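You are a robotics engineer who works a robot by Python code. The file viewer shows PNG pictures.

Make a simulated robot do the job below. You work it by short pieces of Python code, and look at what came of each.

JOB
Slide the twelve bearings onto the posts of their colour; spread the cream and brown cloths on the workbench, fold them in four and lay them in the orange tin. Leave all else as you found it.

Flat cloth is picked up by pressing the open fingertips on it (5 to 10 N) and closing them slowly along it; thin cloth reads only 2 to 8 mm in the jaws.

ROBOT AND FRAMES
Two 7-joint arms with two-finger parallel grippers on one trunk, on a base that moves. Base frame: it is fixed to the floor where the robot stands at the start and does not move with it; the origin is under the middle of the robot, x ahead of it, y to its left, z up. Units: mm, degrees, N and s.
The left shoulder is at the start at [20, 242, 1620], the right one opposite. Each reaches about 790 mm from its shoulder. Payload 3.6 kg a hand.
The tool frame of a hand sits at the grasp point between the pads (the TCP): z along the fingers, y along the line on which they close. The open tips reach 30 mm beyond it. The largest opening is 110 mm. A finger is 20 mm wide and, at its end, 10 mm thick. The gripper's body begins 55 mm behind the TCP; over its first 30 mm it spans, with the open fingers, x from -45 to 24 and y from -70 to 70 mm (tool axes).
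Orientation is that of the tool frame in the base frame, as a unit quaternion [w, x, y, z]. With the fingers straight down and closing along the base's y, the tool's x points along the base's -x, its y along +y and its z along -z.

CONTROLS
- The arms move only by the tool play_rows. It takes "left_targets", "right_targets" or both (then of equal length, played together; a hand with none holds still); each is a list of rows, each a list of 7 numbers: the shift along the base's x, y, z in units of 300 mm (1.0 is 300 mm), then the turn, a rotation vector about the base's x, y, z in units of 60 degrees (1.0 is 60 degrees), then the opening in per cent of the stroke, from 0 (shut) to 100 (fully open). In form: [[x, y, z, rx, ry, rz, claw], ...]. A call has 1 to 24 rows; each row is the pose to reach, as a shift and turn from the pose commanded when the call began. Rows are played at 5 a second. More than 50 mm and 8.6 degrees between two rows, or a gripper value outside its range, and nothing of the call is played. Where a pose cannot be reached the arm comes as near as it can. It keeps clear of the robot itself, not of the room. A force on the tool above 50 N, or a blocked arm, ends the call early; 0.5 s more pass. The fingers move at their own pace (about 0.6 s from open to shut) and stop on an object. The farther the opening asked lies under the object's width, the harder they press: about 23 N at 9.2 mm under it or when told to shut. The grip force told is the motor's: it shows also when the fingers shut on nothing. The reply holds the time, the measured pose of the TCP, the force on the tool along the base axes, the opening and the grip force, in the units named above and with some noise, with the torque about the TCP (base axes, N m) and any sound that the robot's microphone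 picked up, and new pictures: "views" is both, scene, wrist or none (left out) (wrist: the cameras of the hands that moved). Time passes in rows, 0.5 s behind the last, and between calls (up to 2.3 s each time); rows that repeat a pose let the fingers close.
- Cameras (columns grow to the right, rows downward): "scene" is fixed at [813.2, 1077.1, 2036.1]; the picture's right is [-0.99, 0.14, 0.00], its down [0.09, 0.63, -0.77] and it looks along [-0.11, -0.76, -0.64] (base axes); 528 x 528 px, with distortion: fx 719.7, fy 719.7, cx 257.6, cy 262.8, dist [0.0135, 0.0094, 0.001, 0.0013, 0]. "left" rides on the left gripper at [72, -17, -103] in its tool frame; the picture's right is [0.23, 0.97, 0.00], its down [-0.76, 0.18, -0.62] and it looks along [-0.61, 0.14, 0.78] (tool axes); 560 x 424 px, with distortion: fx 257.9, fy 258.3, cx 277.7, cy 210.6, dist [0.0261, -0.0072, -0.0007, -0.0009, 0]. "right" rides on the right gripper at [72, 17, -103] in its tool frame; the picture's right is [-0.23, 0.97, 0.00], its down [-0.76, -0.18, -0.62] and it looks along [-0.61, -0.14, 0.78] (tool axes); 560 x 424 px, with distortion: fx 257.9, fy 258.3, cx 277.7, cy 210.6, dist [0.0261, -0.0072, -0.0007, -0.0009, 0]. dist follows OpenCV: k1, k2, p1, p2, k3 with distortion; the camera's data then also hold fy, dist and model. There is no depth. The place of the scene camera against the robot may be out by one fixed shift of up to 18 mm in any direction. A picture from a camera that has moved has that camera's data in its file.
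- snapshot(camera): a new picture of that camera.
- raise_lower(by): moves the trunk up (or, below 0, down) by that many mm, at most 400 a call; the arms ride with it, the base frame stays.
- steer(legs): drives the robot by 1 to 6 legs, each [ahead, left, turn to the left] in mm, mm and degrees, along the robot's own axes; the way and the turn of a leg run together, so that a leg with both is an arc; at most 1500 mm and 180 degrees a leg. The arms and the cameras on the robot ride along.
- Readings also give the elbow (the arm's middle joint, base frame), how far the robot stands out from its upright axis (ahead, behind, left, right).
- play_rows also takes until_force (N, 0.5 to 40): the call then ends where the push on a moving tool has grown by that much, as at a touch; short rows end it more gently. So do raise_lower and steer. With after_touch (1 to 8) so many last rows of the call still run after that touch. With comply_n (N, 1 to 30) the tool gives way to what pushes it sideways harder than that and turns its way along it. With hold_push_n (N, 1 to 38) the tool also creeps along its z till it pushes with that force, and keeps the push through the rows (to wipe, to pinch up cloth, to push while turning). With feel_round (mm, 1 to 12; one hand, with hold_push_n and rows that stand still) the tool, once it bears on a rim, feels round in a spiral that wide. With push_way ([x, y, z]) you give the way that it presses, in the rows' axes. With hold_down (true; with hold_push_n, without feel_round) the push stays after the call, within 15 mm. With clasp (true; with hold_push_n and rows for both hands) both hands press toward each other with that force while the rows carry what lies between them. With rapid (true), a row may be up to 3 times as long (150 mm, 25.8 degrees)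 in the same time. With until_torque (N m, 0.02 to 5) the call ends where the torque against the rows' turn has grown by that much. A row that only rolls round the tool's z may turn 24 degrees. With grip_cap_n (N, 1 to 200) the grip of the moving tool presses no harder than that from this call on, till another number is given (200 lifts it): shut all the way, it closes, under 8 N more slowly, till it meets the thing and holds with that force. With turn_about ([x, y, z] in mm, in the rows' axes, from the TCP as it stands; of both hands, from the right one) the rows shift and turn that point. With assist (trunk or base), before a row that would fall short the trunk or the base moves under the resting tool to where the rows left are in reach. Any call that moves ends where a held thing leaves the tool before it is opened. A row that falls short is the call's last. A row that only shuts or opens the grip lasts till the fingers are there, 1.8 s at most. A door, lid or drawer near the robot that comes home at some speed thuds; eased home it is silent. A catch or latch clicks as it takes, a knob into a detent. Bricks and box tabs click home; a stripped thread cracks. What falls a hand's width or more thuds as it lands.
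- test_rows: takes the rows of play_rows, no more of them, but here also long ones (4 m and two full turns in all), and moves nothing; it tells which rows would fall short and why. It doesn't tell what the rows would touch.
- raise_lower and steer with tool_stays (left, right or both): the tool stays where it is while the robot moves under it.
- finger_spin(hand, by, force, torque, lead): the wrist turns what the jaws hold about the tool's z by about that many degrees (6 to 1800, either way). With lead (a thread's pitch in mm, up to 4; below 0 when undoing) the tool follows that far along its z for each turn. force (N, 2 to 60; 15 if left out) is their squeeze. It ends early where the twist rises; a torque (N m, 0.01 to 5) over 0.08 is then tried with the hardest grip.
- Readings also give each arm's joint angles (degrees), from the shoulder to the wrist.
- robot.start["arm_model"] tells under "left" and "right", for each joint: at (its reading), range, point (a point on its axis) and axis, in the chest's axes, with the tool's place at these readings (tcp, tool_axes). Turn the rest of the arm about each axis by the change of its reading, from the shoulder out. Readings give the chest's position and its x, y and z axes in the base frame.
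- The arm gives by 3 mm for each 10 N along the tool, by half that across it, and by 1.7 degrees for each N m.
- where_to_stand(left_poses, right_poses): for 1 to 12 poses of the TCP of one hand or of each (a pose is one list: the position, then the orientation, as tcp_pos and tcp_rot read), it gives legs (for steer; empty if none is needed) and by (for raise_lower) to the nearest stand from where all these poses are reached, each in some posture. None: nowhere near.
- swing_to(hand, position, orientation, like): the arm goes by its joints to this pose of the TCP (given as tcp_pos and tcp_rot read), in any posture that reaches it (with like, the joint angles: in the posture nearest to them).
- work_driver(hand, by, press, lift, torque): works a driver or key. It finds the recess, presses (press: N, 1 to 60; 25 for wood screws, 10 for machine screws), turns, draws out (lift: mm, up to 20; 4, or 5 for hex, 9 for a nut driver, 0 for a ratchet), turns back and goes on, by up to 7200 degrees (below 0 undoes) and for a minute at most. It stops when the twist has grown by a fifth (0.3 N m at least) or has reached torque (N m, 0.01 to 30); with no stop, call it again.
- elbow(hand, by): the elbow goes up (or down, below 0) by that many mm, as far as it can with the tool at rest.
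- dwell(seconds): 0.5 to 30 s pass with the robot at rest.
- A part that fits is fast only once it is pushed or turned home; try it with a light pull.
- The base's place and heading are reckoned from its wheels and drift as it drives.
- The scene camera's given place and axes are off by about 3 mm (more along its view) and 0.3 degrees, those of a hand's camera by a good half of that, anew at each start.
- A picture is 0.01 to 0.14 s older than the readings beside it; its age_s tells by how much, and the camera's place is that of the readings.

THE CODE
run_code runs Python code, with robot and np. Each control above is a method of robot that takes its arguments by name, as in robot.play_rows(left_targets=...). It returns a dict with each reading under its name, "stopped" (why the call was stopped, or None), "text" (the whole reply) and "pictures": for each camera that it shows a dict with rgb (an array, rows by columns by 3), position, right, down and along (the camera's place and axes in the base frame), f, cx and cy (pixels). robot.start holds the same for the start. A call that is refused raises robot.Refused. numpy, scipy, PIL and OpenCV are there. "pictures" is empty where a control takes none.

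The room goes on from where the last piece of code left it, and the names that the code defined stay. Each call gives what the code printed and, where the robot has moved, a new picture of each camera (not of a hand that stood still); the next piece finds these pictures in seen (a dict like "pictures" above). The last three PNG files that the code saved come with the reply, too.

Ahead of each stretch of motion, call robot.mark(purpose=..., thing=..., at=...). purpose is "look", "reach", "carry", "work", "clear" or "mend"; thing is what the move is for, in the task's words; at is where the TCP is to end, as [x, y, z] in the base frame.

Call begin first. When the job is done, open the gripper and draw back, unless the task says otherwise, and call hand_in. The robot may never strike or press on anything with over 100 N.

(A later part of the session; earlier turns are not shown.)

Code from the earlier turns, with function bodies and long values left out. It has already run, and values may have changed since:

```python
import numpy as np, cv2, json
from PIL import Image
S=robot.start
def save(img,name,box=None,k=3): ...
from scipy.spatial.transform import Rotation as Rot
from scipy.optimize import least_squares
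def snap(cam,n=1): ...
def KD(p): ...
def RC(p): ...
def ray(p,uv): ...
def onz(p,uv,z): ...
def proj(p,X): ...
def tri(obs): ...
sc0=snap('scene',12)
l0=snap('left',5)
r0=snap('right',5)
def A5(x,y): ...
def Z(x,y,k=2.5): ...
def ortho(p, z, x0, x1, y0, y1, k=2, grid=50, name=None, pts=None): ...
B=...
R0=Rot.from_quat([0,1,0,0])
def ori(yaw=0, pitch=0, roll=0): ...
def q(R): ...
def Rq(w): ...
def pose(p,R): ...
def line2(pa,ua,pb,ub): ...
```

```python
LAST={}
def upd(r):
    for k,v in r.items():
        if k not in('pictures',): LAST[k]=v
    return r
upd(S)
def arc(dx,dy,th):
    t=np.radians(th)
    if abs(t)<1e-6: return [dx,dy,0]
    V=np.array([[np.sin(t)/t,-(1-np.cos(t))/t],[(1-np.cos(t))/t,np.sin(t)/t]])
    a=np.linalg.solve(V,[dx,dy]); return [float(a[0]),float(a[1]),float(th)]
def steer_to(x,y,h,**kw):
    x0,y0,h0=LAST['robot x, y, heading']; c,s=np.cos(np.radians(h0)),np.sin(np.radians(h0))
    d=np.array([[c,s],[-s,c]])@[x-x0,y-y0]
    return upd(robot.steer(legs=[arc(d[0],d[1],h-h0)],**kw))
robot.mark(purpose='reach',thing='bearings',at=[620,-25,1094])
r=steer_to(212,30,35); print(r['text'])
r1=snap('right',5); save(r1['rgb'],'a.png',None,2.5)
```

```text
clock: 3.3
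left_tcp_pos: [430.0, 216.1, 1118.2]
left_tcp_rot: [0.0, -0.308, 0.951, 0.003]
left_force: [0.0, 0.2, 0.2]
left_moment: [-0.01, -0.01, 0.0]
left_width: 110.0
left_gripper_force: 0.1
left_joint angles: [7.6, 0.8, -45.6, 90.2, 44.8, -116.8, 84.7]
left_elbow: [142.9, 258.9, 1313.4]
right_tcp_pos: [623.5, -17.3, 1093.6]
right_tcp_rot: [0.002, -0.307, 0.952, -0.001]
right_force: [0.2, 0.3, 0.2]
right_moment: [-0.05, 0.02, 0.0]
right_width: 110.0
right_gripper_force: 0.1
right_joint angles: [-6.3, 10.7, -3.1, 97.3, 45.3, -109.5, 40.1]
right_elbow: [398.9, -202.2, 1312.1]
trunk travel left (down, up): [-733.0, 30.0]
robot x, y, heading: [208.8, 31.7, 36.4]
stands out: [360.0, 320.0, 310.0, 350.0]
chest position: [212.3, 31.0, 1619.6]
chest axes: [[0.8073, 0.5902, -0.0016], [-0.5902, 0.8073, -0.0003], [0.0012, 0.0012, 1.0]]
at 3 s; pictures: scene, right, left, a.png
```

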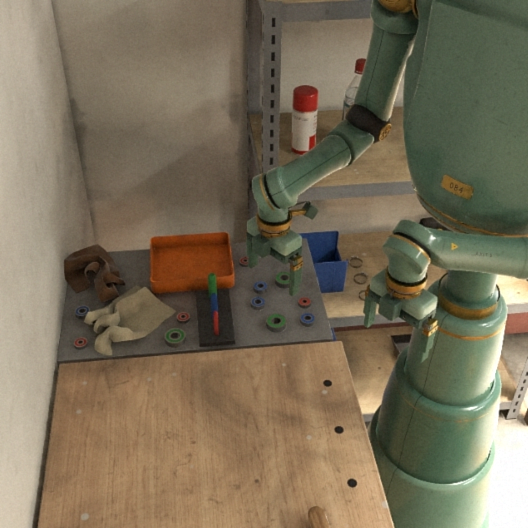

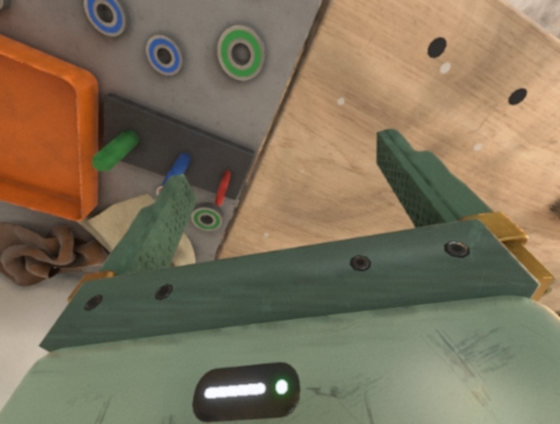

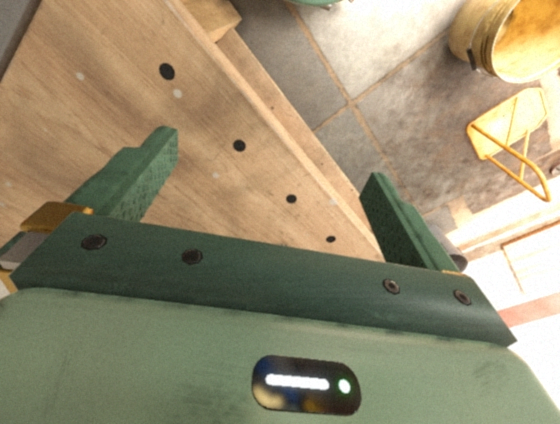

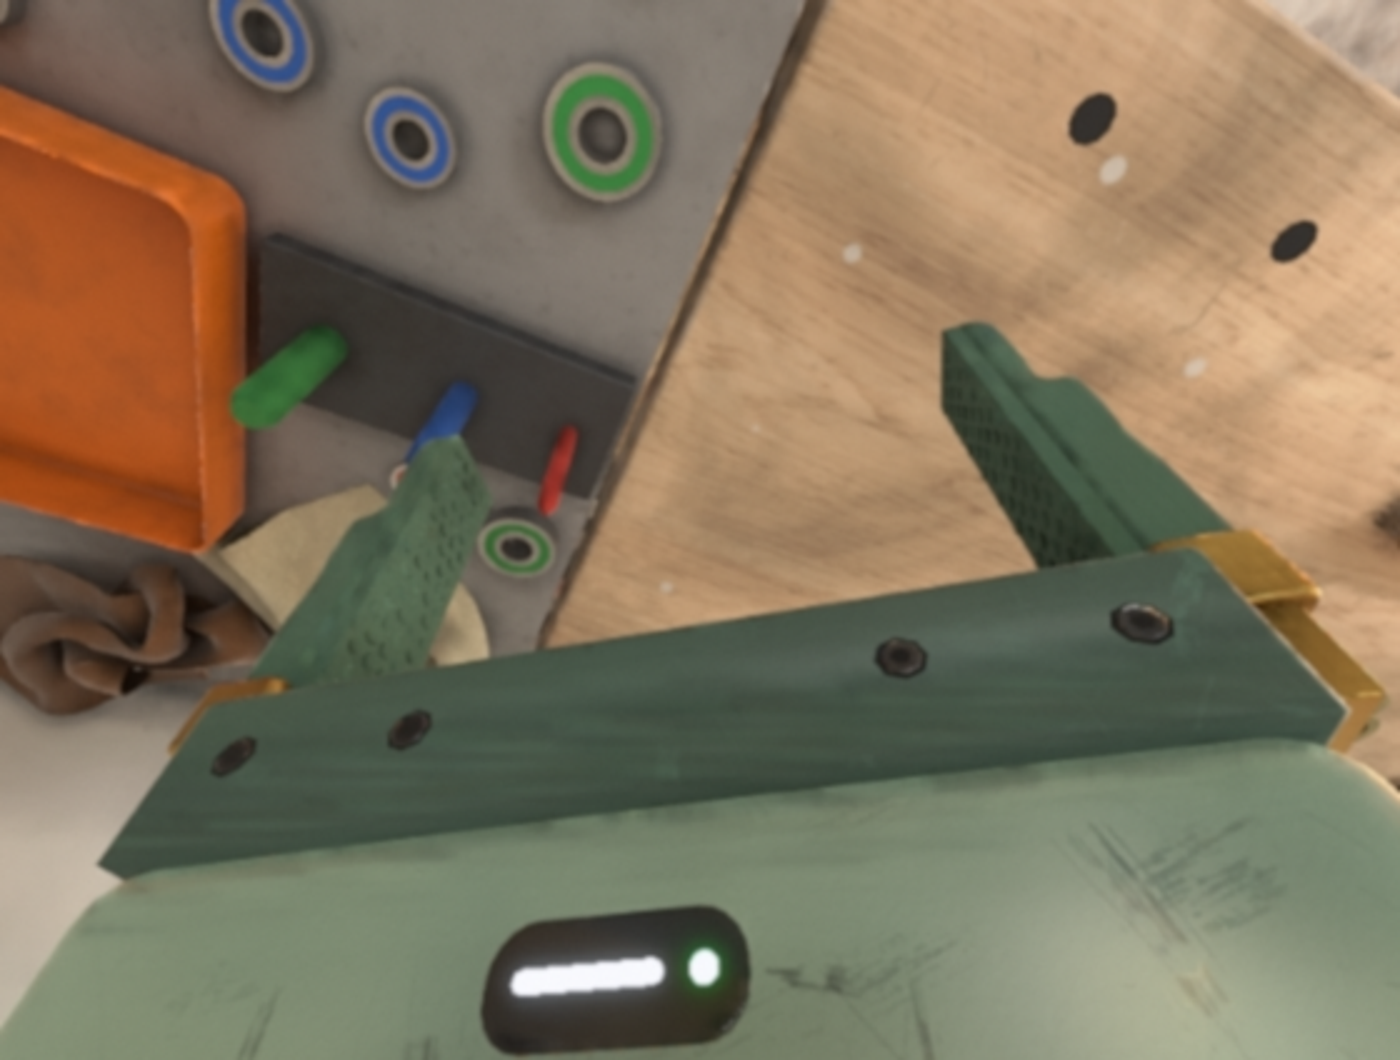

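```python
for n,a,b in [('g3',B['g3'],Z(603,132)),('b2',B['b2'],Z(410,138)),('b1',B['b1'],Z(262,32)),('g4',B['g4'],Z(516,547)),
  ('gtop',A5(860,324),Z(250,408)),('rtop',A5(877,511),Z(549,506)),('rbase',A5(883,620),Z(568,436)),('hole1',Z(819,958),Z(1092,118)),('hole2',Z(848,1074),Z(1294,241)),
  ('spot',Z(709,911),Z(852,253)),('spot',Z(435,936),Z(666,586)),('plate',A5(973,654),Z(636,381)),('plate',A5(798,670),Z(588,497))]:
    print(n,tri([(sc0,a),(r1,b)]))
for n,b in [('gbase',Z(327,346)),('bbase',Z(462,397)),('rbase',Z(568,436))]: print(n,onz(r1,b,884))
save(r1['rgb'],'a.png',(60,0,300,240),6)
ortho(r1,888,570,880,-260,0,4,50,'b.png');
```

```text
g3 (array([606.8, -65.3, 899.9]), [array([0.8, 0.2]), array([-1.2,  1.7])])
b2 (array([ 638.8, -135.5,  896.8]), [array([0.5, 0.3]), array([-1.,  1.])])
b1 (array([ 625.2, -188.3,  897.8]), [array([0.4, 0.3]), array([-0.9,  0.8])])
g4 (array([834.8, -50.3, 898.5]), [array([0.8, 0.9]), array([-1.5,  1.1])])
gtop (array([ 740.3, -163. ,  965.8]), [array([0.6, 1. ]), array([-2.7,  1.3])])
rtop (array([743.7, -41.4, 964.5]), [array([1. , 0.9]), array([-2. ,  1.6])])
rbase (array([744.6, -41.3, 900.1]), [array([0.4, 0.3]), array([-0.7,  0.6])])
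hole1 (array([528.5, 116.8, 884.4]), [array([ 0.7, -0.1]), array([-1.2,  1.4])])
hole2 (array([531.1, 235.4, 884.6]), [array([ 0.9, -0.1]), array([-1.8,  1.4])])
spot (array([610.3,  53.8, 885.2]), [array([0.7, 0.1]), array([-1. ,  1.2])])
spot (array([843.1,  50.3, 884.5]), [array([1. , 0.8]), array([-1.2,  1. ])])
plate (array([705.5, -18.8, 894.8]), [array([1.3, 0.7]), array([-1.9,  1.8])])
plate (array([783.4, -20.1, 895.3]), [array([0.7, 0.6]), array([-1.1,  0.9])])
gbase [ 750.  -165.6  884. ]
bbase [752.2 -98.7 884. ]
rbase [753.6 -40.4 884. ]
at 3 s; pictures: a.png, b.png
```

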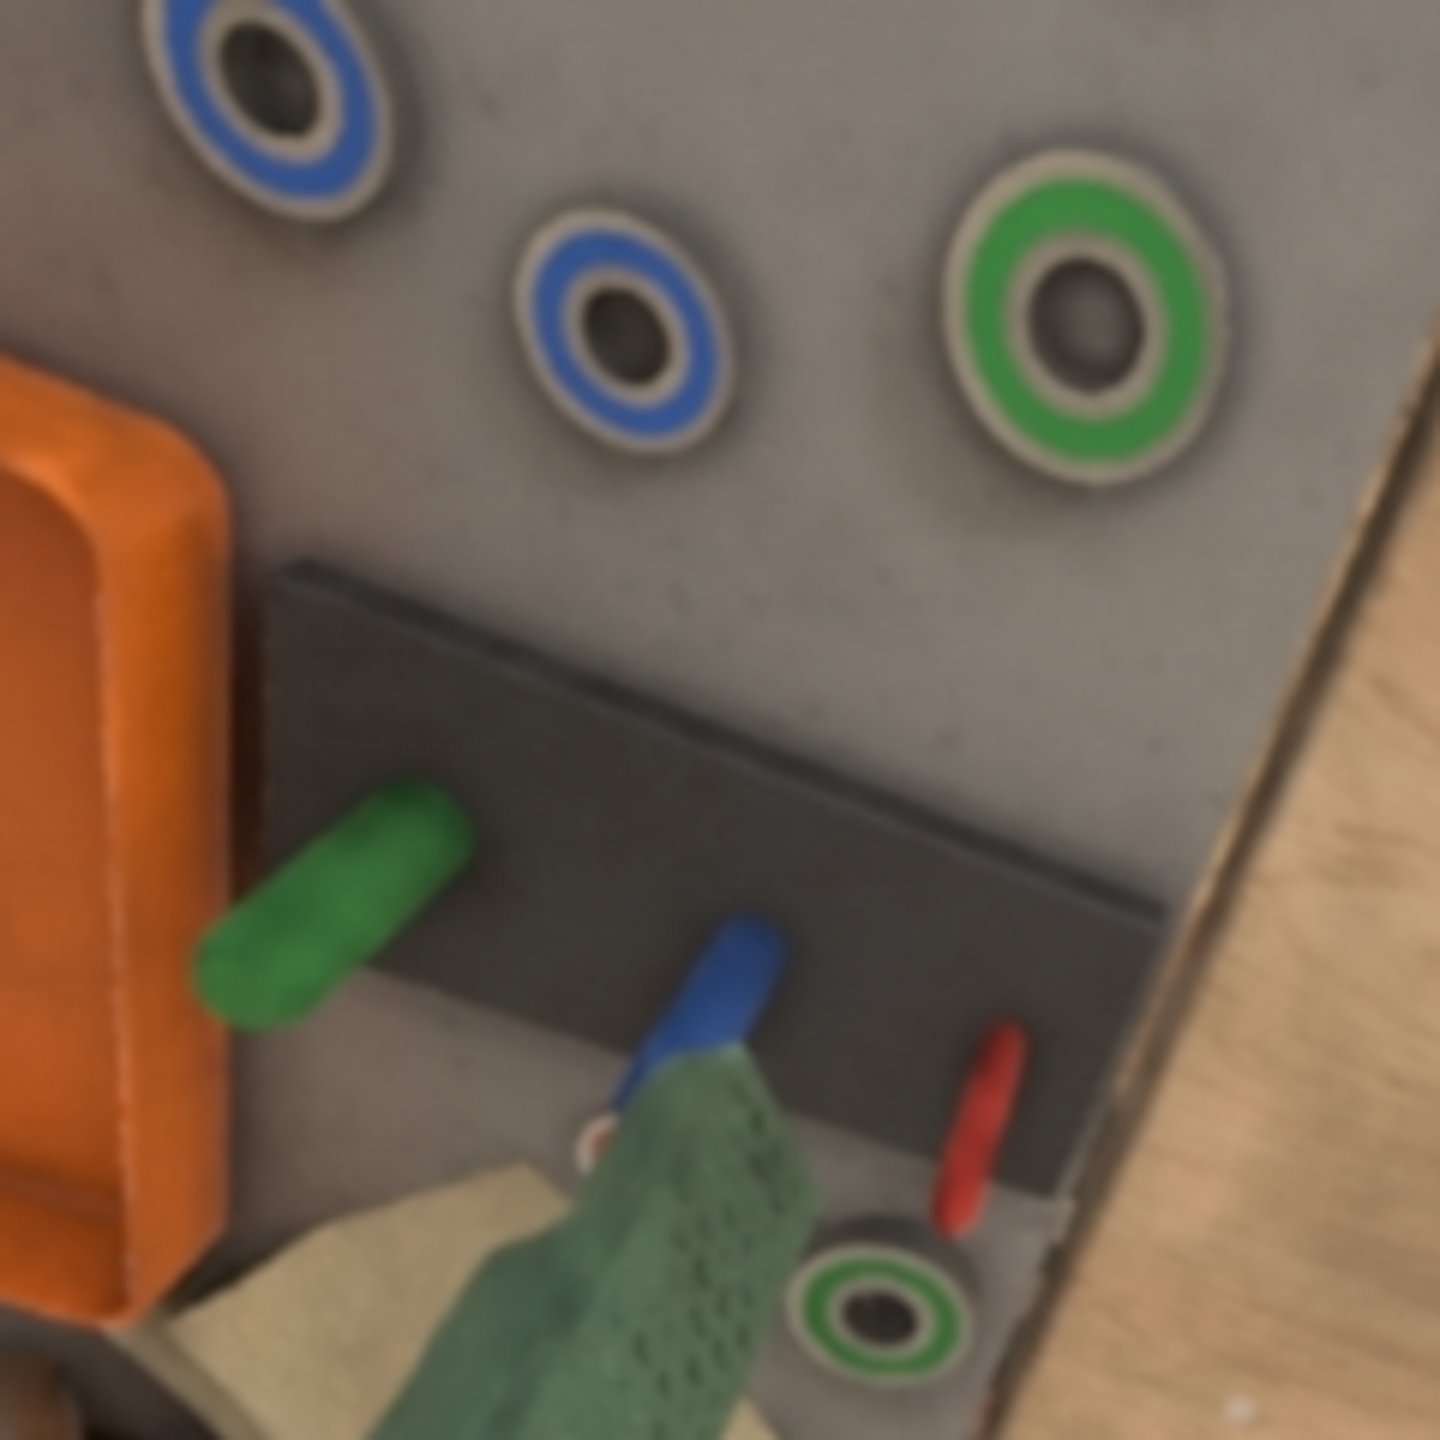

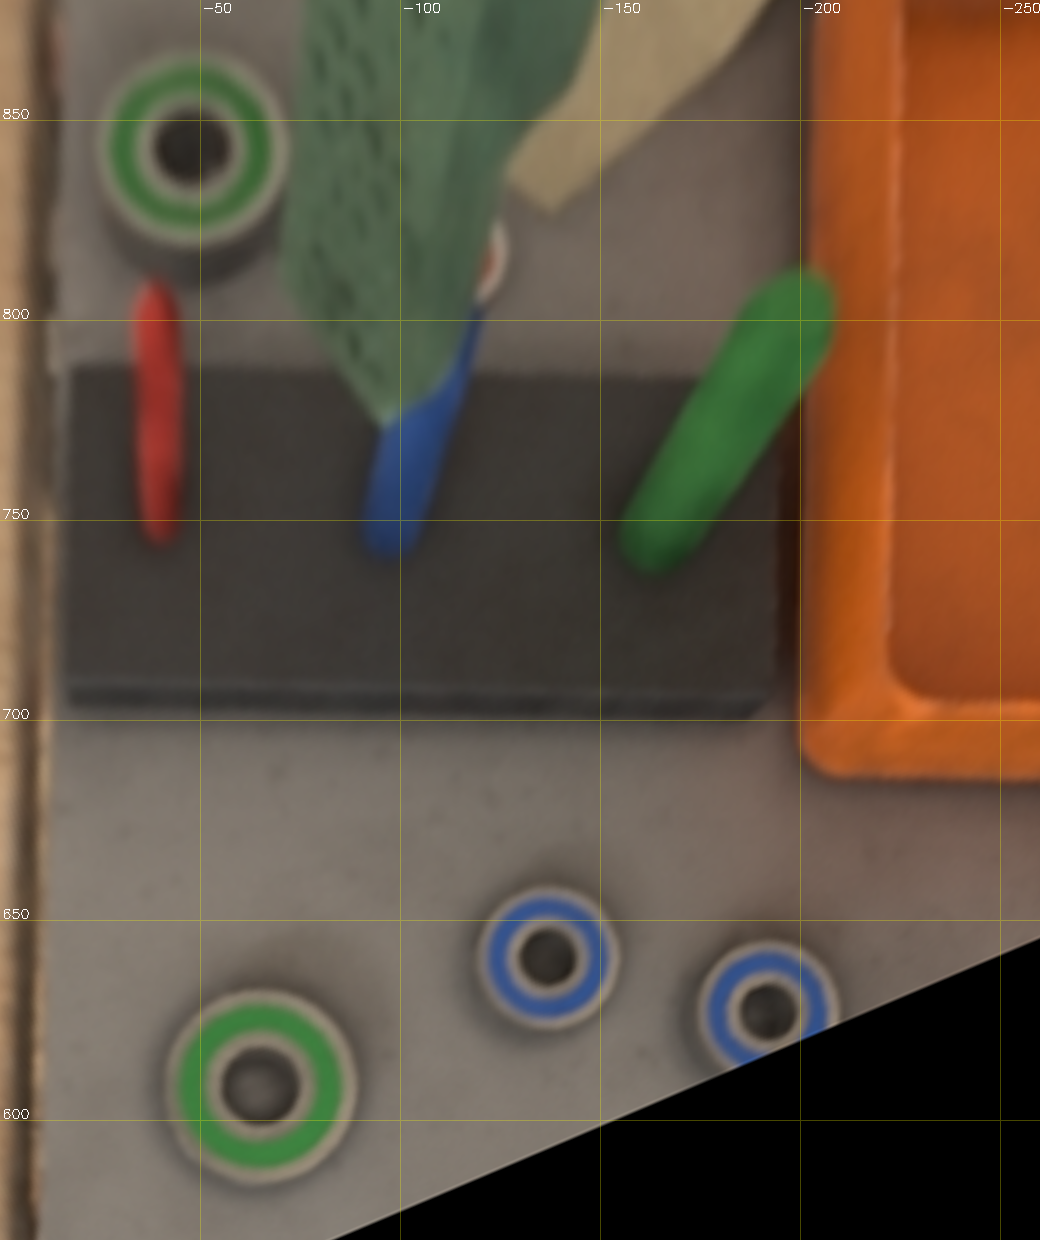

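```python
CMD={}
def cur(h): return np.array(LAST[h+'_tcp_pos'],float),Rq(LAST[h+'_tcp_rot'])
def resync(h=None):
    for k in ([h] if h else ['left','right']): CMD[k]=list(cur(k))+[CMD[k][2] if k in CMD else 110.]
def brief(r,hs=('right',)):
    s='t=%s stop=%s'%(r.get('clock'),r.get('stopped'))
    for h in hs:
        s+='\n %s pos %s F %s M %s w %s gf %s\n   j %s elbow %s'%(h,r[h+'_tcp_pos'],r[h+'_force'],r[h+'_moment'],r[h+'_width'],r[h+'_gripper_force'],r[h+'_joint angles'],r[h+'_elbow'])
    known=('clock','left_','right_','trunk travel','robot x','stands out','chest ')
    ex=[l for l in r['text'].split('\n') if not l.startswith(known)]
    print(s,'\n  chest',r.get('chest position'),ex if ex else '')
def dense(start,wps,step=45,rstep=8,n=None):
    # wps: (pos,R,width[,step]); corners get rounded by the follower
    out=[];p0,Q0,w0=start
    for wp in wps:
        p,Q,w=wp[:3]; st=wp[3] if len(wp)>3 else step
        p=p0 if p is None else np.array(p,float); Q=Q0 if Q is None else Q; w=w0 if w is None else w
        rv=(Q*Q0.inv()).as_rotvec()
        m=int(max(1,np.ceil(np.linalg.norm(p-p0)/st-1e-6),np.ceil(np.degrees(np.linalg.norm(rv))/rstep-1e-6)))
        for i in range(1,m+1):
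            t=i/m; out.append((p0+(p-p0)*t,Rot.from_rotvec(rv*t)*Q0,w0+(w-w0)*t))
        p0,Q0,w0=p,Q,w
    return out
def torows(start,seq):
    return [[*map(float,(p-start[0])/300),*map(float,np.degrees((Q*start[1].inv()).as_rotvec())/60),float(np.clip(w/1.1,0,100))] for p,Q,w in seq]
def play(seqs,views='none',test=False,**kw):
    n=max(len(s) for s in seqs.values())
    seqs={h:s+[s[-1]]*(n-len(s)) for h,s in seqs.items()}
    if test:
        t=robot.test_rows(**{h+'_targets':torows(CMD[h],s if n<=24 else [s[int(round(i))] for i in np.linspace(0,n-1,24)]) for h,s in seqs.items()}); print('TEST',n,t['text']); return t
    for i in range(0,n,24):
        r=upd(robot.play_rows(views=views,**{h+'_targets':torows(CMD[h],s[i:i+24]) for h,s in seqs.items()},**kw))
        for h,s in seqs.items():
            CMD[h]=list(s[i:i+24][-1])
        if r['stopped'] or any(k in kw for k in('hold_push_n','comply_n')):
            for h in seqs: resync(h)
            if r['stopped']: break
    return r
def go(h,wps,step=45,rstep=8,**kw): return play({h:dense(CMD[h],wps,step,rstep)},**kw)
robot.mark(purpose='reach',thing='green bearing',at=[623,-17,960])
r=upd(robot.raise_lower(by=-135)); brief(r,('left','right')); resync()
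r2=snap('right',5); save(r2['rgb'],'a.png',None,2.5)
```

```text
t=5.5 stop=None
 left pos [428.8, 214.1, 984.1] F [0.0, 0.3, -0.1] M [-0.03, 0.0, 0.0] w 110.0 gf 0.1
   j [7.4, 0.8, -45.6, 90.8, 44.6, -117.1, 84.9] elbow [143.0, 259.0, 1178.0]
 right pos [622.4, -19.2, 959.5] F [-0.2, -0.1, 0.0] M [0.01, -0.04, 0.02] w 110.0 gf 0.1
   j [-6.4, 5.4, 2.1, 97.7, 41.2, -110.5, 35.0] elbow [383.1, -182.0, 1173.0] 
  chest [213.1, 30.7, 1484.8]
at 6 s; pictures: scene, right, left, a.png
```

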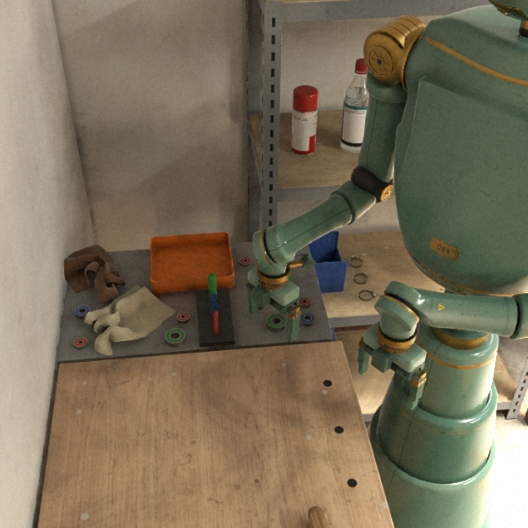

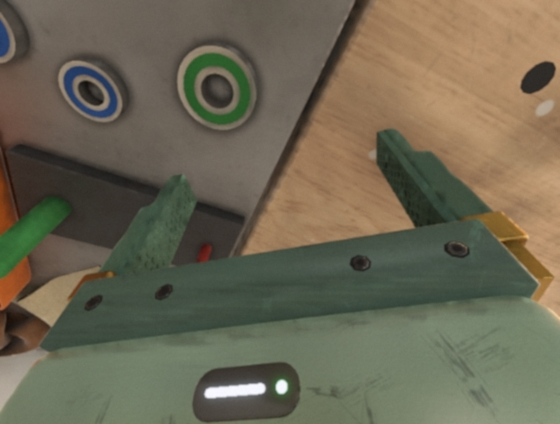

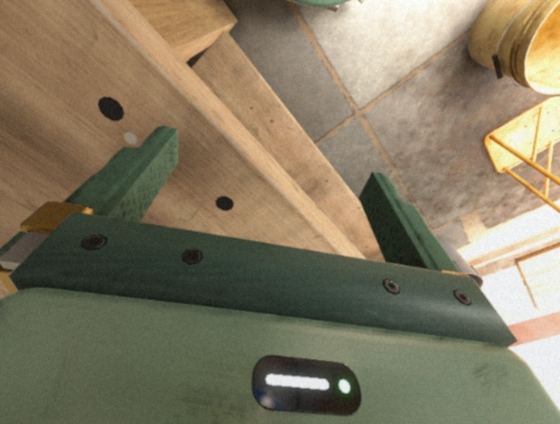

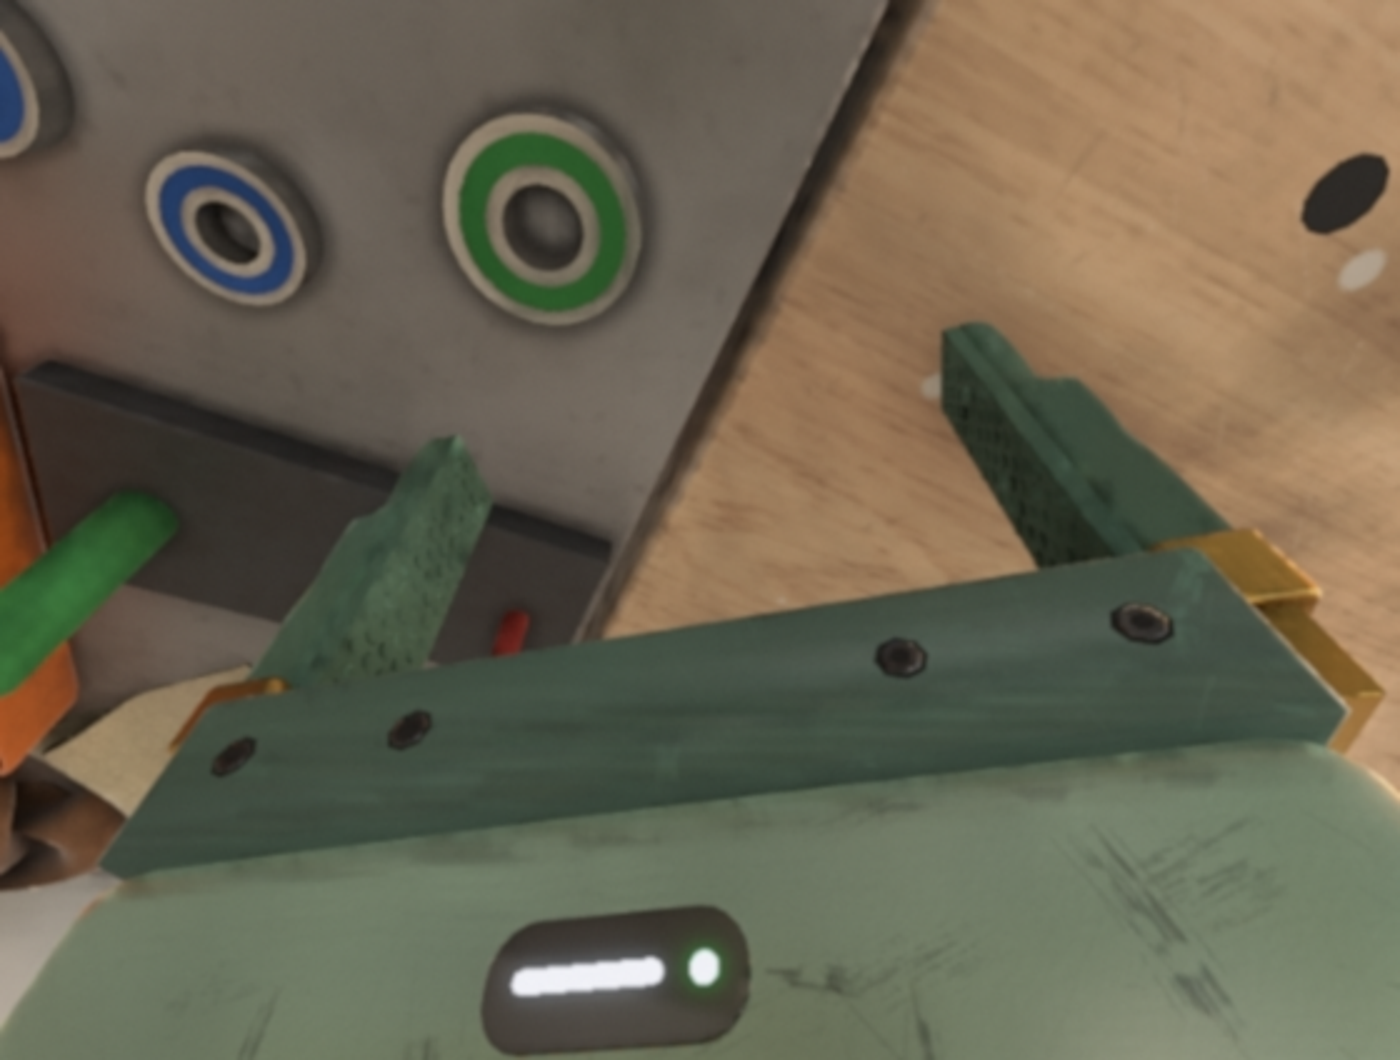

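```python
from scipy.ndimage import map_coordinates, gaussian_filter
def cidx(rgb,c):
    a=rgb.astype(float); R,G,Bc=a[...,0],a[...,1],a[...,2]
    return {'g':G-(R+Bc)/2,'b':Bc-(R+G)/2,'r':R-(G+Bc)/2}[c]
def samp(im,uv): return map_coordinates(im,[uv[:,1],uv[:,0]],order=1,cval=np.nan)
RAD={'g':[13.3,20.2,23.5,14],'b':[9.9,15.0,17.5,11],'r':[7.5,12.5,15,9]}
def basis(n):
    n=np.array(n,float);n/=np.linalg.norm(n); e1=np.cross([0,1,0],n) if abs(n[1])<.9 else np.cross([1,0,0],n);e1/=np.linalg.norm(e1);return e1,np.cross(n,e1),n
def ring_pts(p,c,C,n=(0,0,1),win=3.2):
    im=cidx(p['rgb'],c); e1,e2,n=basis(n); ri,ro=RAD[c][:2]; I=[];O=[]
    rs=np.arange(ri-win,ro+win,.1)
    for a in np.radians(np.arange(0,360,6)):
        d=np.cos(a)*e1+np.sin(a)*e2; uv=proj(p,C+rs[:,None]*d); v=samp(im,uv)
        if np.isnan(v).any(): continue
        k=np.argmax(v)
        if k<5 or k>len(v)-6: continue
        lo_i=v[:k].min(); lo_o=v[k:].min()
        if v[k]-max(lo_i,lo_o)<18: continue
        def cross(idx,lo):
            th=(v[k]+lo)/2
            for j0,j1 in zip(idx[:-1],idx[1:]):
                if v[j1]<th: t=(v[j0]-th)/(v[j0]-v[j1]); return uv[j0]*(1-t)+uv[j1]*t
        I.append(cross(list(range(k,-1,-1)),lo_i)); O.append(cross(list(range(k,len(v))),lo_o))
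    return np.array(I),np.array(O)
def rr(p,uv,C,n):
    d=ray(p,uv); o=np.array(p['position']); n=np.array(n,float)
    X=o+d*(((C-o)@n)/(d@n))[:,None]; return np.linalg.norm(X-C,axis=1)
def findring(p,c,C,n=(0,0,1),search=14):
    im=gaussian_filter(cidx(p['rgb'],c),.5); e1,e2,n=basis(n); ri,ro,R=RAD[c][:3]
    a=np.radians(np.arange(0,360,15)); D=np.cos(a)[:,None]*e1+np.sin(a)[:,None]*e2
    g=np.arange(-search,search+.1,1.); G=np.array([C+i*e1+j*e2 for i in g for j in g])
    def m(r): return np.nan_to_num(samp(im,proj(p,(G[:,None]+r*D).reshape(-1,3)))).reshape(len(G),-1)
    s=np.clip(m((ri+ro)/2)-.5*m(ri-1.8)-.5*m(ro+1.6),-10,30).mean(1)
    return G[np.argmax(s)]
def fitring(ps,c,C,n=(0,0,1),mode='z',search=14,it=3,verbose=False):
    # mode 'z': height fixed; 'size': known size gives depth; 'free': size and depth free (several views); 'tilt': also the normal
    if isinstance(ps,dict): ps=[ps]
    C=np.array(C,float); n=np.array(n,float); e1,e2,n=basis(n)
    Cs=[findring(p,c,C,n,search) if search else C for p in ps]; C=Cs[-1]
    rm=(RAD[c][0]+RAD[c][1])/2
    for k in range(it):
        pts=[ring_pts(p,c,Cs[i] if k==0 else C,n) for i,p in enumerate(ps)]
        def un(x):
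            Cc=C+x[0]*e1+x[1]*e2+(x[2]*n if mode!='z' else 0)
            nn=n+(x[5]*e1+x[6]*e2 if mode=='tilt' else 0); nn=nn/np.linalg.norm(nn)
            return Cc,nn,(x[3] if mode in('z','free') else rm)
        def f(x):
            Cc,nn,r=un(x); o=[]
            for p,(I,O) in zip(ps,pts):
                o+=[rr(p,I,Cc,nn)-(r-x[4]),rr(p,O,Cc,nn)-(r+x[4])]
            return np.concatenate(o+[1e-3*(x-x0)])
        x0=np.array([0,0,0,rm,(RAD[c][1]-RAD[c][0])/2,0,0])
        s=least_squares(f,x0,loss='cauchy',f_scale=.2); C,n,r=un(s.x); e1,e2,n=basis(n)
    info=dict(rm=round(r,2),hw=round(s.x[4],2),n=[len(a[0]) for a in pts],res=round(float(np.median(abs(s.fun))),3),nrm=n)
    return C,info
np.set_printoptions(precision=2)
print(fitring([r1,r2],'g',[607,-65,899],mode='free'))
print(fitring([r1,r2],'b',[639,-135,896],mode='free'))
for p in (r1,r2):
    print(fitring(p,'g',[607,-65,899]),fitring(p,'b',[639,-135,896]))
ortho(r2,899,570,680,-170,-30,8,10,'a.png');
```

```text
(array([607.78, -64.88, 892.09]), {'rm': np.float64(16.87), 'hw': np.float64(3.14), 'n': [60, 60], 'res': 0.139, 'nrm': array([0., 0., 1.])})
(array([ 639.19, -136.41,  891.18]), {'rm': np.float64(12.47), 'hw': np.float64(2.17), 'n': [60, 60], 'res': 0.133, 'nrm': array([0., 0., 1.])})
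(array([606.61, -64.32, 899.  ]), {'rm': np.float64(16.5), 'hw': np.float64(3.08), 'n': [60], 'res': 0.036, 'nrm': array([0., 0., 1.])}) (array([ 638.44, -134.51,  896.  ]), {'rm': np.float64(12.26), 'hw': np.float64(2.3), 'n': [60], 'res': 0.047, 'nrm': array([0., 0., 1.])})
(array([605.36, -64.85, 899.  ]), {'rm': np.float64(16.27), 'hw': np.float64(2.95), 'n': [60], 'res': 0.036, 'nrm': array([0., 0., 1.])}) (array([ 636.7 , -133.97,  896.  ]), {'rm': np.float64(12.12), 'hw': np.float64(2.1), 'n': [60], 'res': 0.037, 'nrm': array([0., 0., 1.])})
at 6 s; pictures: a.png
```

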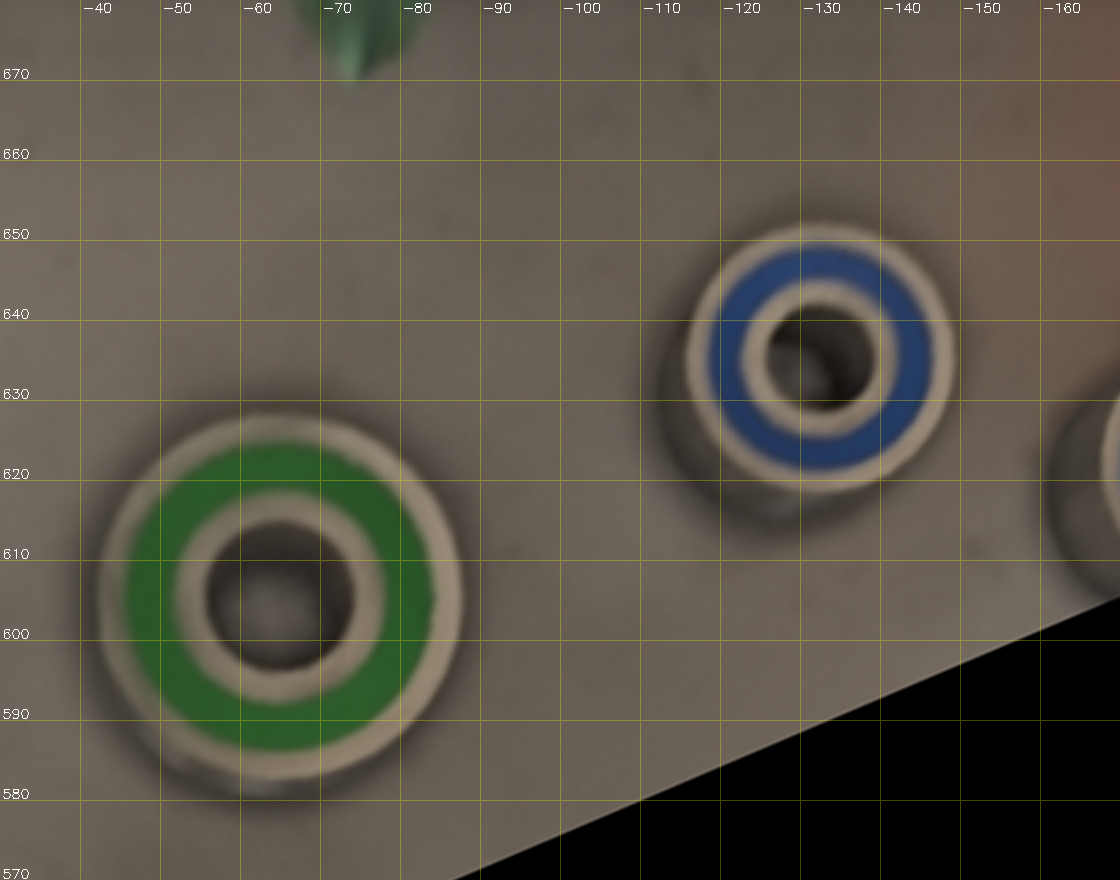

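```python
RAD={'g':[13.65,19.85,23.5,14],'b':[10.3,14.7,17.5,11],'r':[7.3,12.7,15,9]}
print(fitring(r2,'g',[607,-65,894],mode='size'),fitring(r2,'b',[639,-135,891],mode='size'))
def draw(p,name,box,k,pts=(),lines=()):
    im=Image.fromarray(p['rgb']).crop(box); im=np.array(im.resize((int(im.width*k),int(im.height*k)),Image.BICUBIC))
    def T(X): return ((proj(p,np.array(X,float).reshape(-1,3))+.5-box[:2])*k-.5)
    for X in pts: cv2.drawMarker(im,tuple(int(round(a)) for a in T(X)[0]),(255,0,255),0,12,1)
    for L in lines: cv2.polylines(im,[np.round(T(L)*16).astype(np.int32)],False,(255,255,0),1,cv2.LINE_AA,4)
    Image.fromarray(im).save(name); return im
P,Q=cur('right')
def box3(P,Q,w):
    Ls=[]
    for s in(1,-1):
        Ls.append(P+Q.apply([[10,s*w/2,-20],[10,s*w/2,30],[-10,s*w/2,30],[-10,s*w/2,-20]]))
        Ls.append(P+Q.apply([[10,s*w/2,30],[10,s*(w/2+10),30],[10,s*(w/2+10),0]]))
    return Ls
draw(r2,'a.png',(100,100,480,280),4,lines=box3(P,Q,110))
print(Q.inv().apply(r2['position']-P), (Q.inv().as_matrix()@RC(r2).T).T.round(3))
```

```text
(array([606.94, -65.38, 894.03]), {'rm': 16.75, 'hw': np.float64(3.03), 'n': [60], 'res': 0.039, 'nrm': array([0., 0., 1.])}) (array([ 639.31, -136.67,  890.81]), {'rm': 12.5, 'hw': np.float64(2.16), 'n': [60], 'res': 0.038, 'nrm': array([0., 0., 1.])})
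[  72.1    16.57 -103.08] [[-0.23  0.97 -0.  ]
 [-0.76 -0.18 -0.62]
 [-0.61 -0.14  0.78]]
at 6 s; pictures: a.png
```

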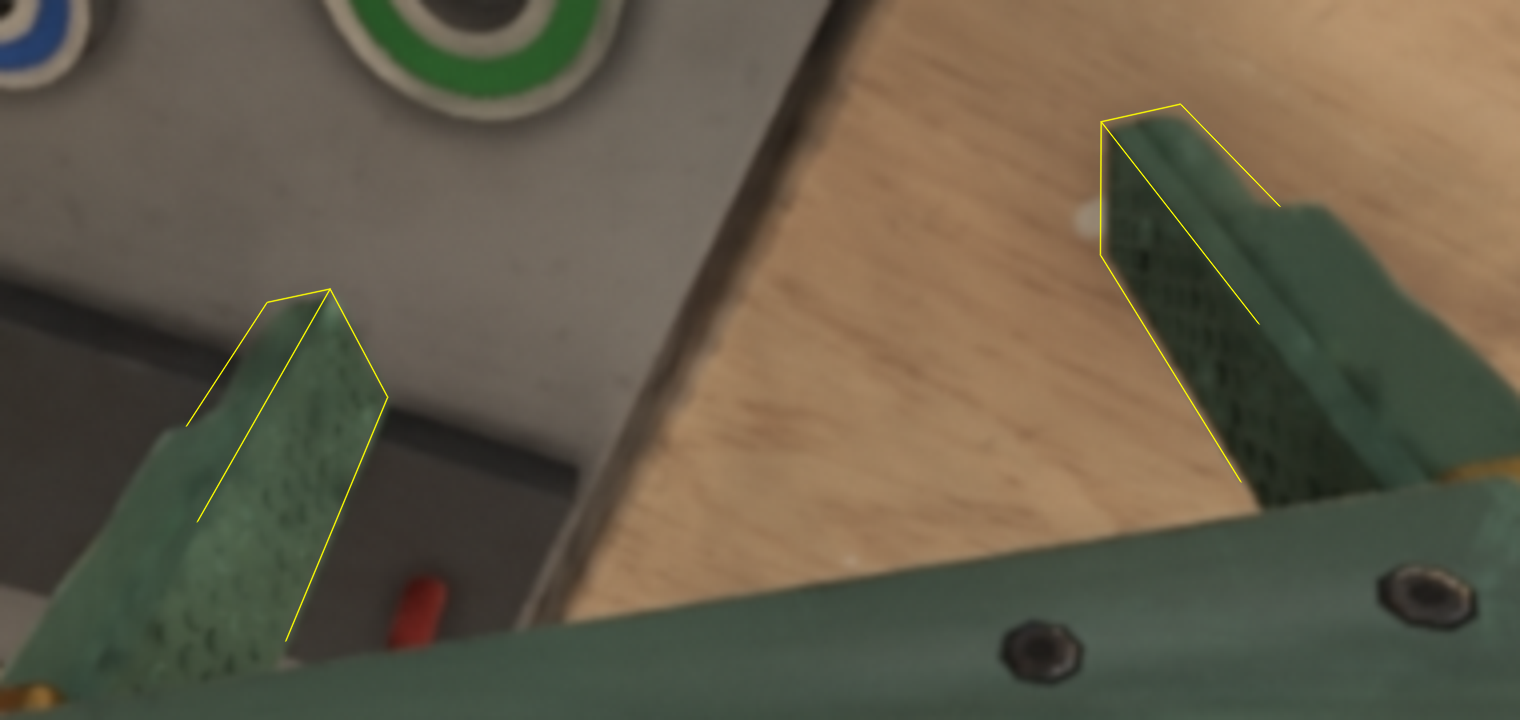

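```python
TZ=880.
g3=np.array([607,-65.4,894])
robot.mark(purpose='reach',thing='green bearing',at=[607,-65.4,913.5])
Q=ori(60)
r=go('right',[([609,-60,942],ori(56),64,30),([607,-65.4,930],Q,62),([607,-65.4,919],Q,62),([607,-65.4,913.5],Q,62)]); brief(r)
p=snap('right',3); C,info=fitring(p,'g',g3,mode='size'); print(C,info); P,Qc=cur('right'); print('in tool',Qc.inv().apply(C-P))
```

```text
t=7.3 stop=None
 right pos [607.0, -65.3, 913.0] F [-0.5, 0.0, 0.0] M [-0.01, -0.07, -0.01] w 60.8 gf 0.0
   j [-11.7, 16.1, -4.3, 92.6, 43.6, -95.2, 9.8] elbow [393.0, -241.0, 1185.0] 
  chest [213.3, 30.7, 1484.8] ["right joints allow a turn about the tool's z of: [70.0, -210.0]"]
[607.08 -65.56 894.35] {'rm': 16.75, 'hw': np.float64(2.91), 'n': [60], 'res': 0.066, 'nrm': array([0., 0., 1.])}
in tool [ 0.1  -0.2  18.65]
at 7 s; pictures: scene, right
```

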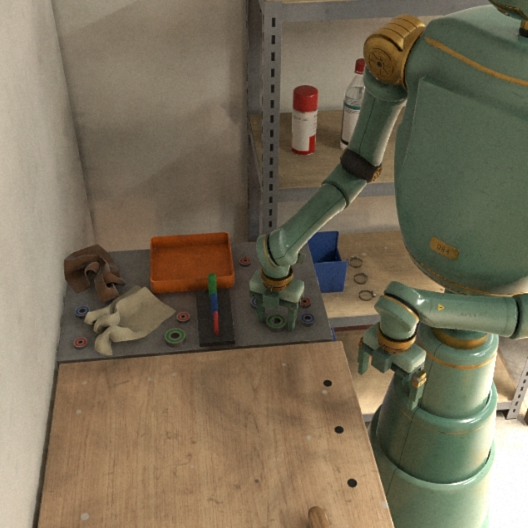

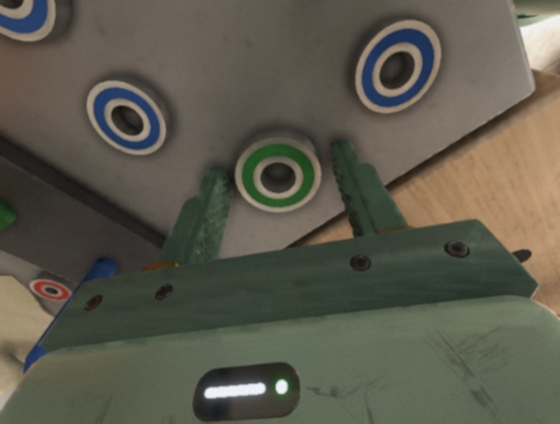

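```python
r=go('right',[(None,None,35)]); brief(r)
robot.mark(purpose='carry',thing='green bearing to the green post',at=[743,-163,927])
r=go('right',[([607,-65.4,935],None,None),([625,-72,990],ori(66),None),([665,-95,1018],ori(73),None),([725,-128,1018],ori(80),None)]); brief(r)
p=snap('right',5); P,Qc=cur('right'); C,info=fitring(p,'g',P+Qc.apply([0,0,18.6]),mode='tilt',search=4); print(C,info); print('in tool',Qc.inv().apply(C-P))
r3=p; save(p['rgb'],'a.png',None,2.5)
```

```text
t=7.9 stop=None
 right pos [607.1, -65.3, 913.0] F [-0.7, 0.2, 0.5] M [-0.05, -0.03, -0.01] w 46.0 gf 22.5
   j [-11.7, 16.1, -4.3, 92.5, 43.6, -95.1, 9.8] elbow [393.0, -241.0, 1185.0] 
  chest [213.1, 30.7, 1484.8] ["right joints allow a turn about the tool's z of: [70.0, -210.0]"]
t=9.8 stop=None
 right pos [725.4, -128.1, 1017.4] F [-0.3, 0.3, -1.2] M [-0.02, -0.04, -0.02] w 46.0 gf 22.6
   j [-3.2, 30.3, 6.0, 94.8, 68.3, -114.5, -8.6] elbow [474.9, -275.1, 1214.9] 
  chest [213.6, 30.5, 1484.7] ["right joints allow a turn about the tool's z of: [210.0, -170.0]"]
[ 725.11 -128.16  998.44] {'rm': 16.75, 'hw': np.float64(2.92), 'n': [60], 'res': 0.072, 'nrm': array([-0.  , -0.02,  1.  ])}
in tool [ 0.11  0.27 18.96]
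at 10 s; pictures: scene, right, a.png
```

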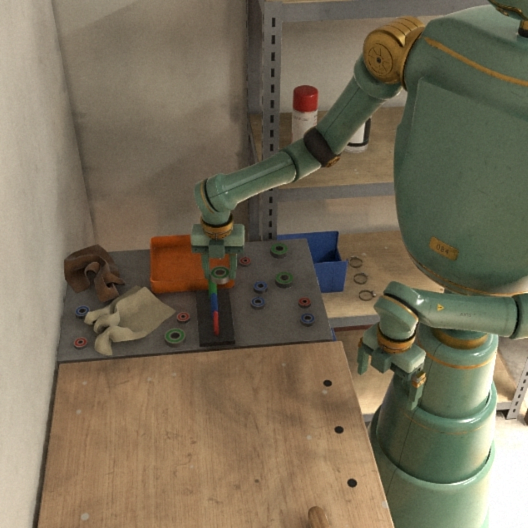

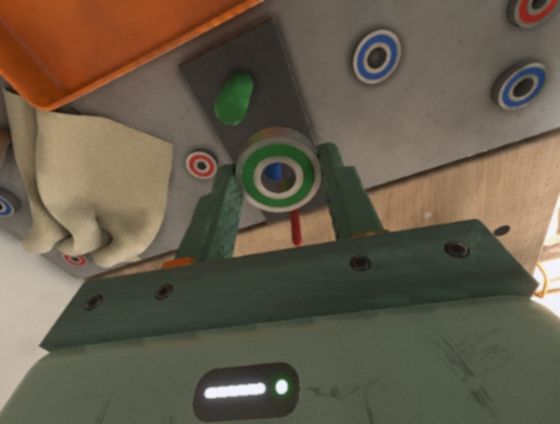

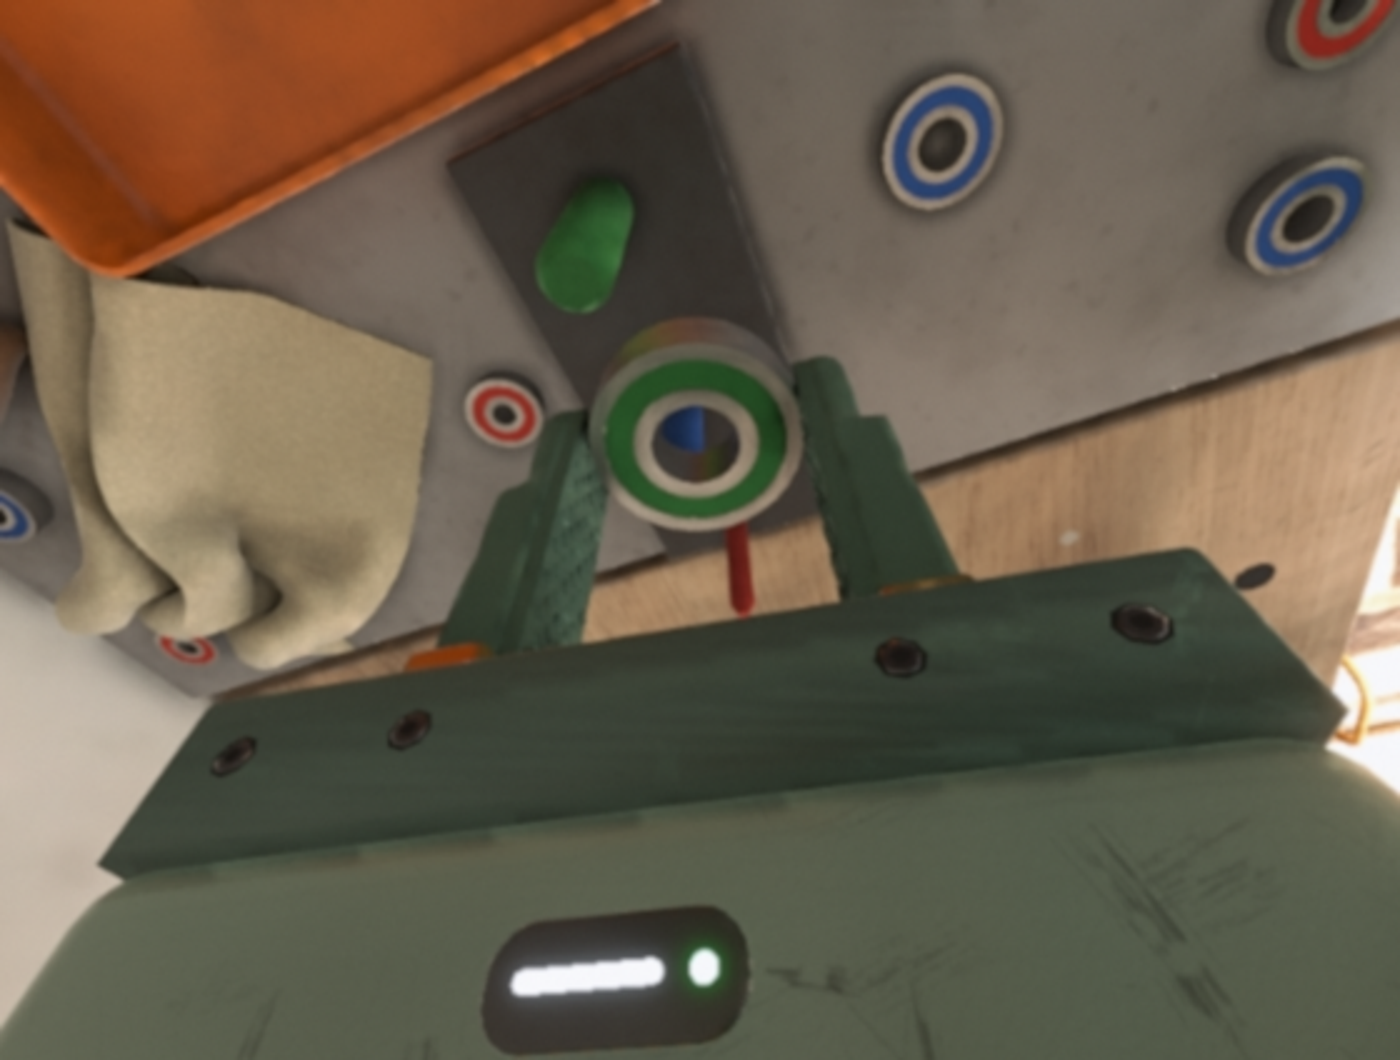

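```python
for c,g in [('b',[625,-190,891]),('b',[534,-66,891]),('r',[815,-110,889])]:
    print(c,fitring(r3,c,g,mode='size',search=8))
print(fitring([r1,r3],'b',[639,-136,891],mode='free'))
def post_edges(p,c,xy,r,z0,z1,win=4):
    im=cidx(p['rgb'],c); H=post_hull(p,xy,r,z0,z1)
    d=np.r_[0,np.cumsum(np.linalg.norm(np.diff(np.r_[H,H[:1]],axis=0),axis=1))]
    t=np.arange(0,d[-1],1.0); HH=np.r_[H,H[:1]]; Pn=np.c_[np.interp(t,d,HH[:,0]),np.interp(t,d,HH[:,1])]
    T=np.roll(Pn,-1,0)-np.roll(Pn,1,0); N=np.c_[T[:,1],-T[:,0]]; N/=np.linalg.norm(N,axis=1)[:,None]
    if ((Pn-Pn.mean(0))*N).sum()<0:N=-N
    E=[];s=np.arange(-win,win+.01,.1)
    for a,nv in zip(Pn,N):
        v=samp(im,a+s[:,None]*nv)
        if np.isnan(v).any() or v[:25].max()-v[-10:].mean()<10: continue
        g=-np.gradient(gaussian_filter(v,5)); k=np.argmax(g)
        if k<5 or k>len(s)-6: continue
        w=np.clip(g-.5*g[k],0,None); E.append(a+nv*(w@s)/w.sum())
    return np.array(E)
def post_hull(p,xy,r,z0,z1,cone=(0,0)):
    a=np.radians(np.arange(0,360,5)); Cc=np.c_[np.cos(a),np.sin(a)]
    X=np.r_[np.c_[xy+r*Cc,np.full(len(a),z0)],np.c_[xy+r*Cc,np.full(len(a),z1)]]
    return cv2.convexHull(proj(p,X).astype(np.float32)).reshape(-1,2).astype(float)
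def hulld(H,E):
    A=H;Bv=np.roll(H,-1,0)-H; N=np.c_[Bv[:,1],-Bv[:,0]]; N/=np.linalg.norm(N,axis=1)[:,None]+1e-12
    if ((A-A.mean(0))*N).sum()<0:N=-N
    return (((E[:,None]-A[None])*N[None]).sum(-1)).max(1)
def fitpost(ps,c,xy,r,z0,z1,free=(0,1,2,4),it=3):
    if isinstance(ps,dict): ps=[ps]
    x=np.array([xy[0],xy[1],r,z0,z1],float); free=list(free)
    for k in range(it):
        Es=[post_edges(p,c,x[:2],*x[2:],win=6 if k==0 else 3.5) for p in ps]
        def f(d):
            y=x.copy();y[free]+=d; return np.concatenate([hulld(post_hull(p,y[:2],*y[2:]),E) for p,E in zip(ps,Es)])
        s=least_squares(lambda d:f(d-1),np.ones(len(free)),loss='cauchy',f_scale=.4,diff_step=3e-2); x[free]+=s.x-1
    return x,[len(E) for E in Es],float(np.median(abs(s.fun)))
for z0 in (886,888,890,892):
    print(fitpost(r3,'g',[743,-163],9.5,z0,960))
print(fitpost([r1],'g',[743,-163],9.5,888,960))
print(fitpost([r1,r3],'g',[743,-163],9.5,888,960,free=(0,1,2,3,4)))
x=fitpost(r3,'g',[743,-163],9.5,888,960)[0]
def circ(xy,r,z): a=np.radians(np.arange(0,361,10)); return np.c_[xy[0]+r*np.cos(a),xy[1]+r*np.sin(a),np.full(len(a),z)]
draw(r3,'a.png',(195,55,275,135),10,lines=[circ(x,x[2],x[3]),circ(x,x[2],x[4])]);
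save(r3['rgb'],'b.png',(195,55,275,135),10)
```

```text
Traceback (most recent call last):
  File "code10", line 54, in fitring
    s=least_squares(f,x0,loss='cauchy',f_scale=.2); C,n,r=un(s.x); e1,e2,n=basis(n)
  File "code10", line 51, in f
    o+=[rr(p,I,Cc,nn)-(r-x[4]),rr(p,O,Cc,nn)-(r+x[4])]
        ~~^^^^^^^^^^^
  File "code10", line 27, in rr
    d=ray(p,uv); o=np.array(p['position']); n=np.array(n,float)
  File "code2", line 15, in ray
    K,D=KD(p); n=cv2.undistortPoints(np.array(uv,float).reshape(-1,1,2),K,D).reshape(-1,2)
                 ~~~~~~~~~~~~~~~~~~~^^^^^^^^^^^^^^^^^^^^^^^^^^^^^^^^^^^^^^^^
cv2.error: OpenCV(4.12.0) /io/opencv/modules/calib3d/src/undistort.dispatch.cpp:347: error: (-215:Assertion failed) CV_IS_MAT(_src) && CV_IS_MAT(_dst) && (_src->rows == 1 || _src->cols == 1) && (_dst->rows == 1 || _dst->cols == 1) && _src->cols + _src->rows - 1 == _dst->rows + _dst->cols - 1 && (CV_MAT_TYPE(_src->type) == CV_32FC2 || CV_MAT_TYPE(_src->type) == CV_64FC2) && (CV_MAT_TYPE(_dst->type) == CV_32FC2 || CV_MAT_TYPE(_dst->type) == CV_64FC2) in function 'cvUndistortPointsInternal'
at 10 s; pictures: none, as the robot has not moved
```

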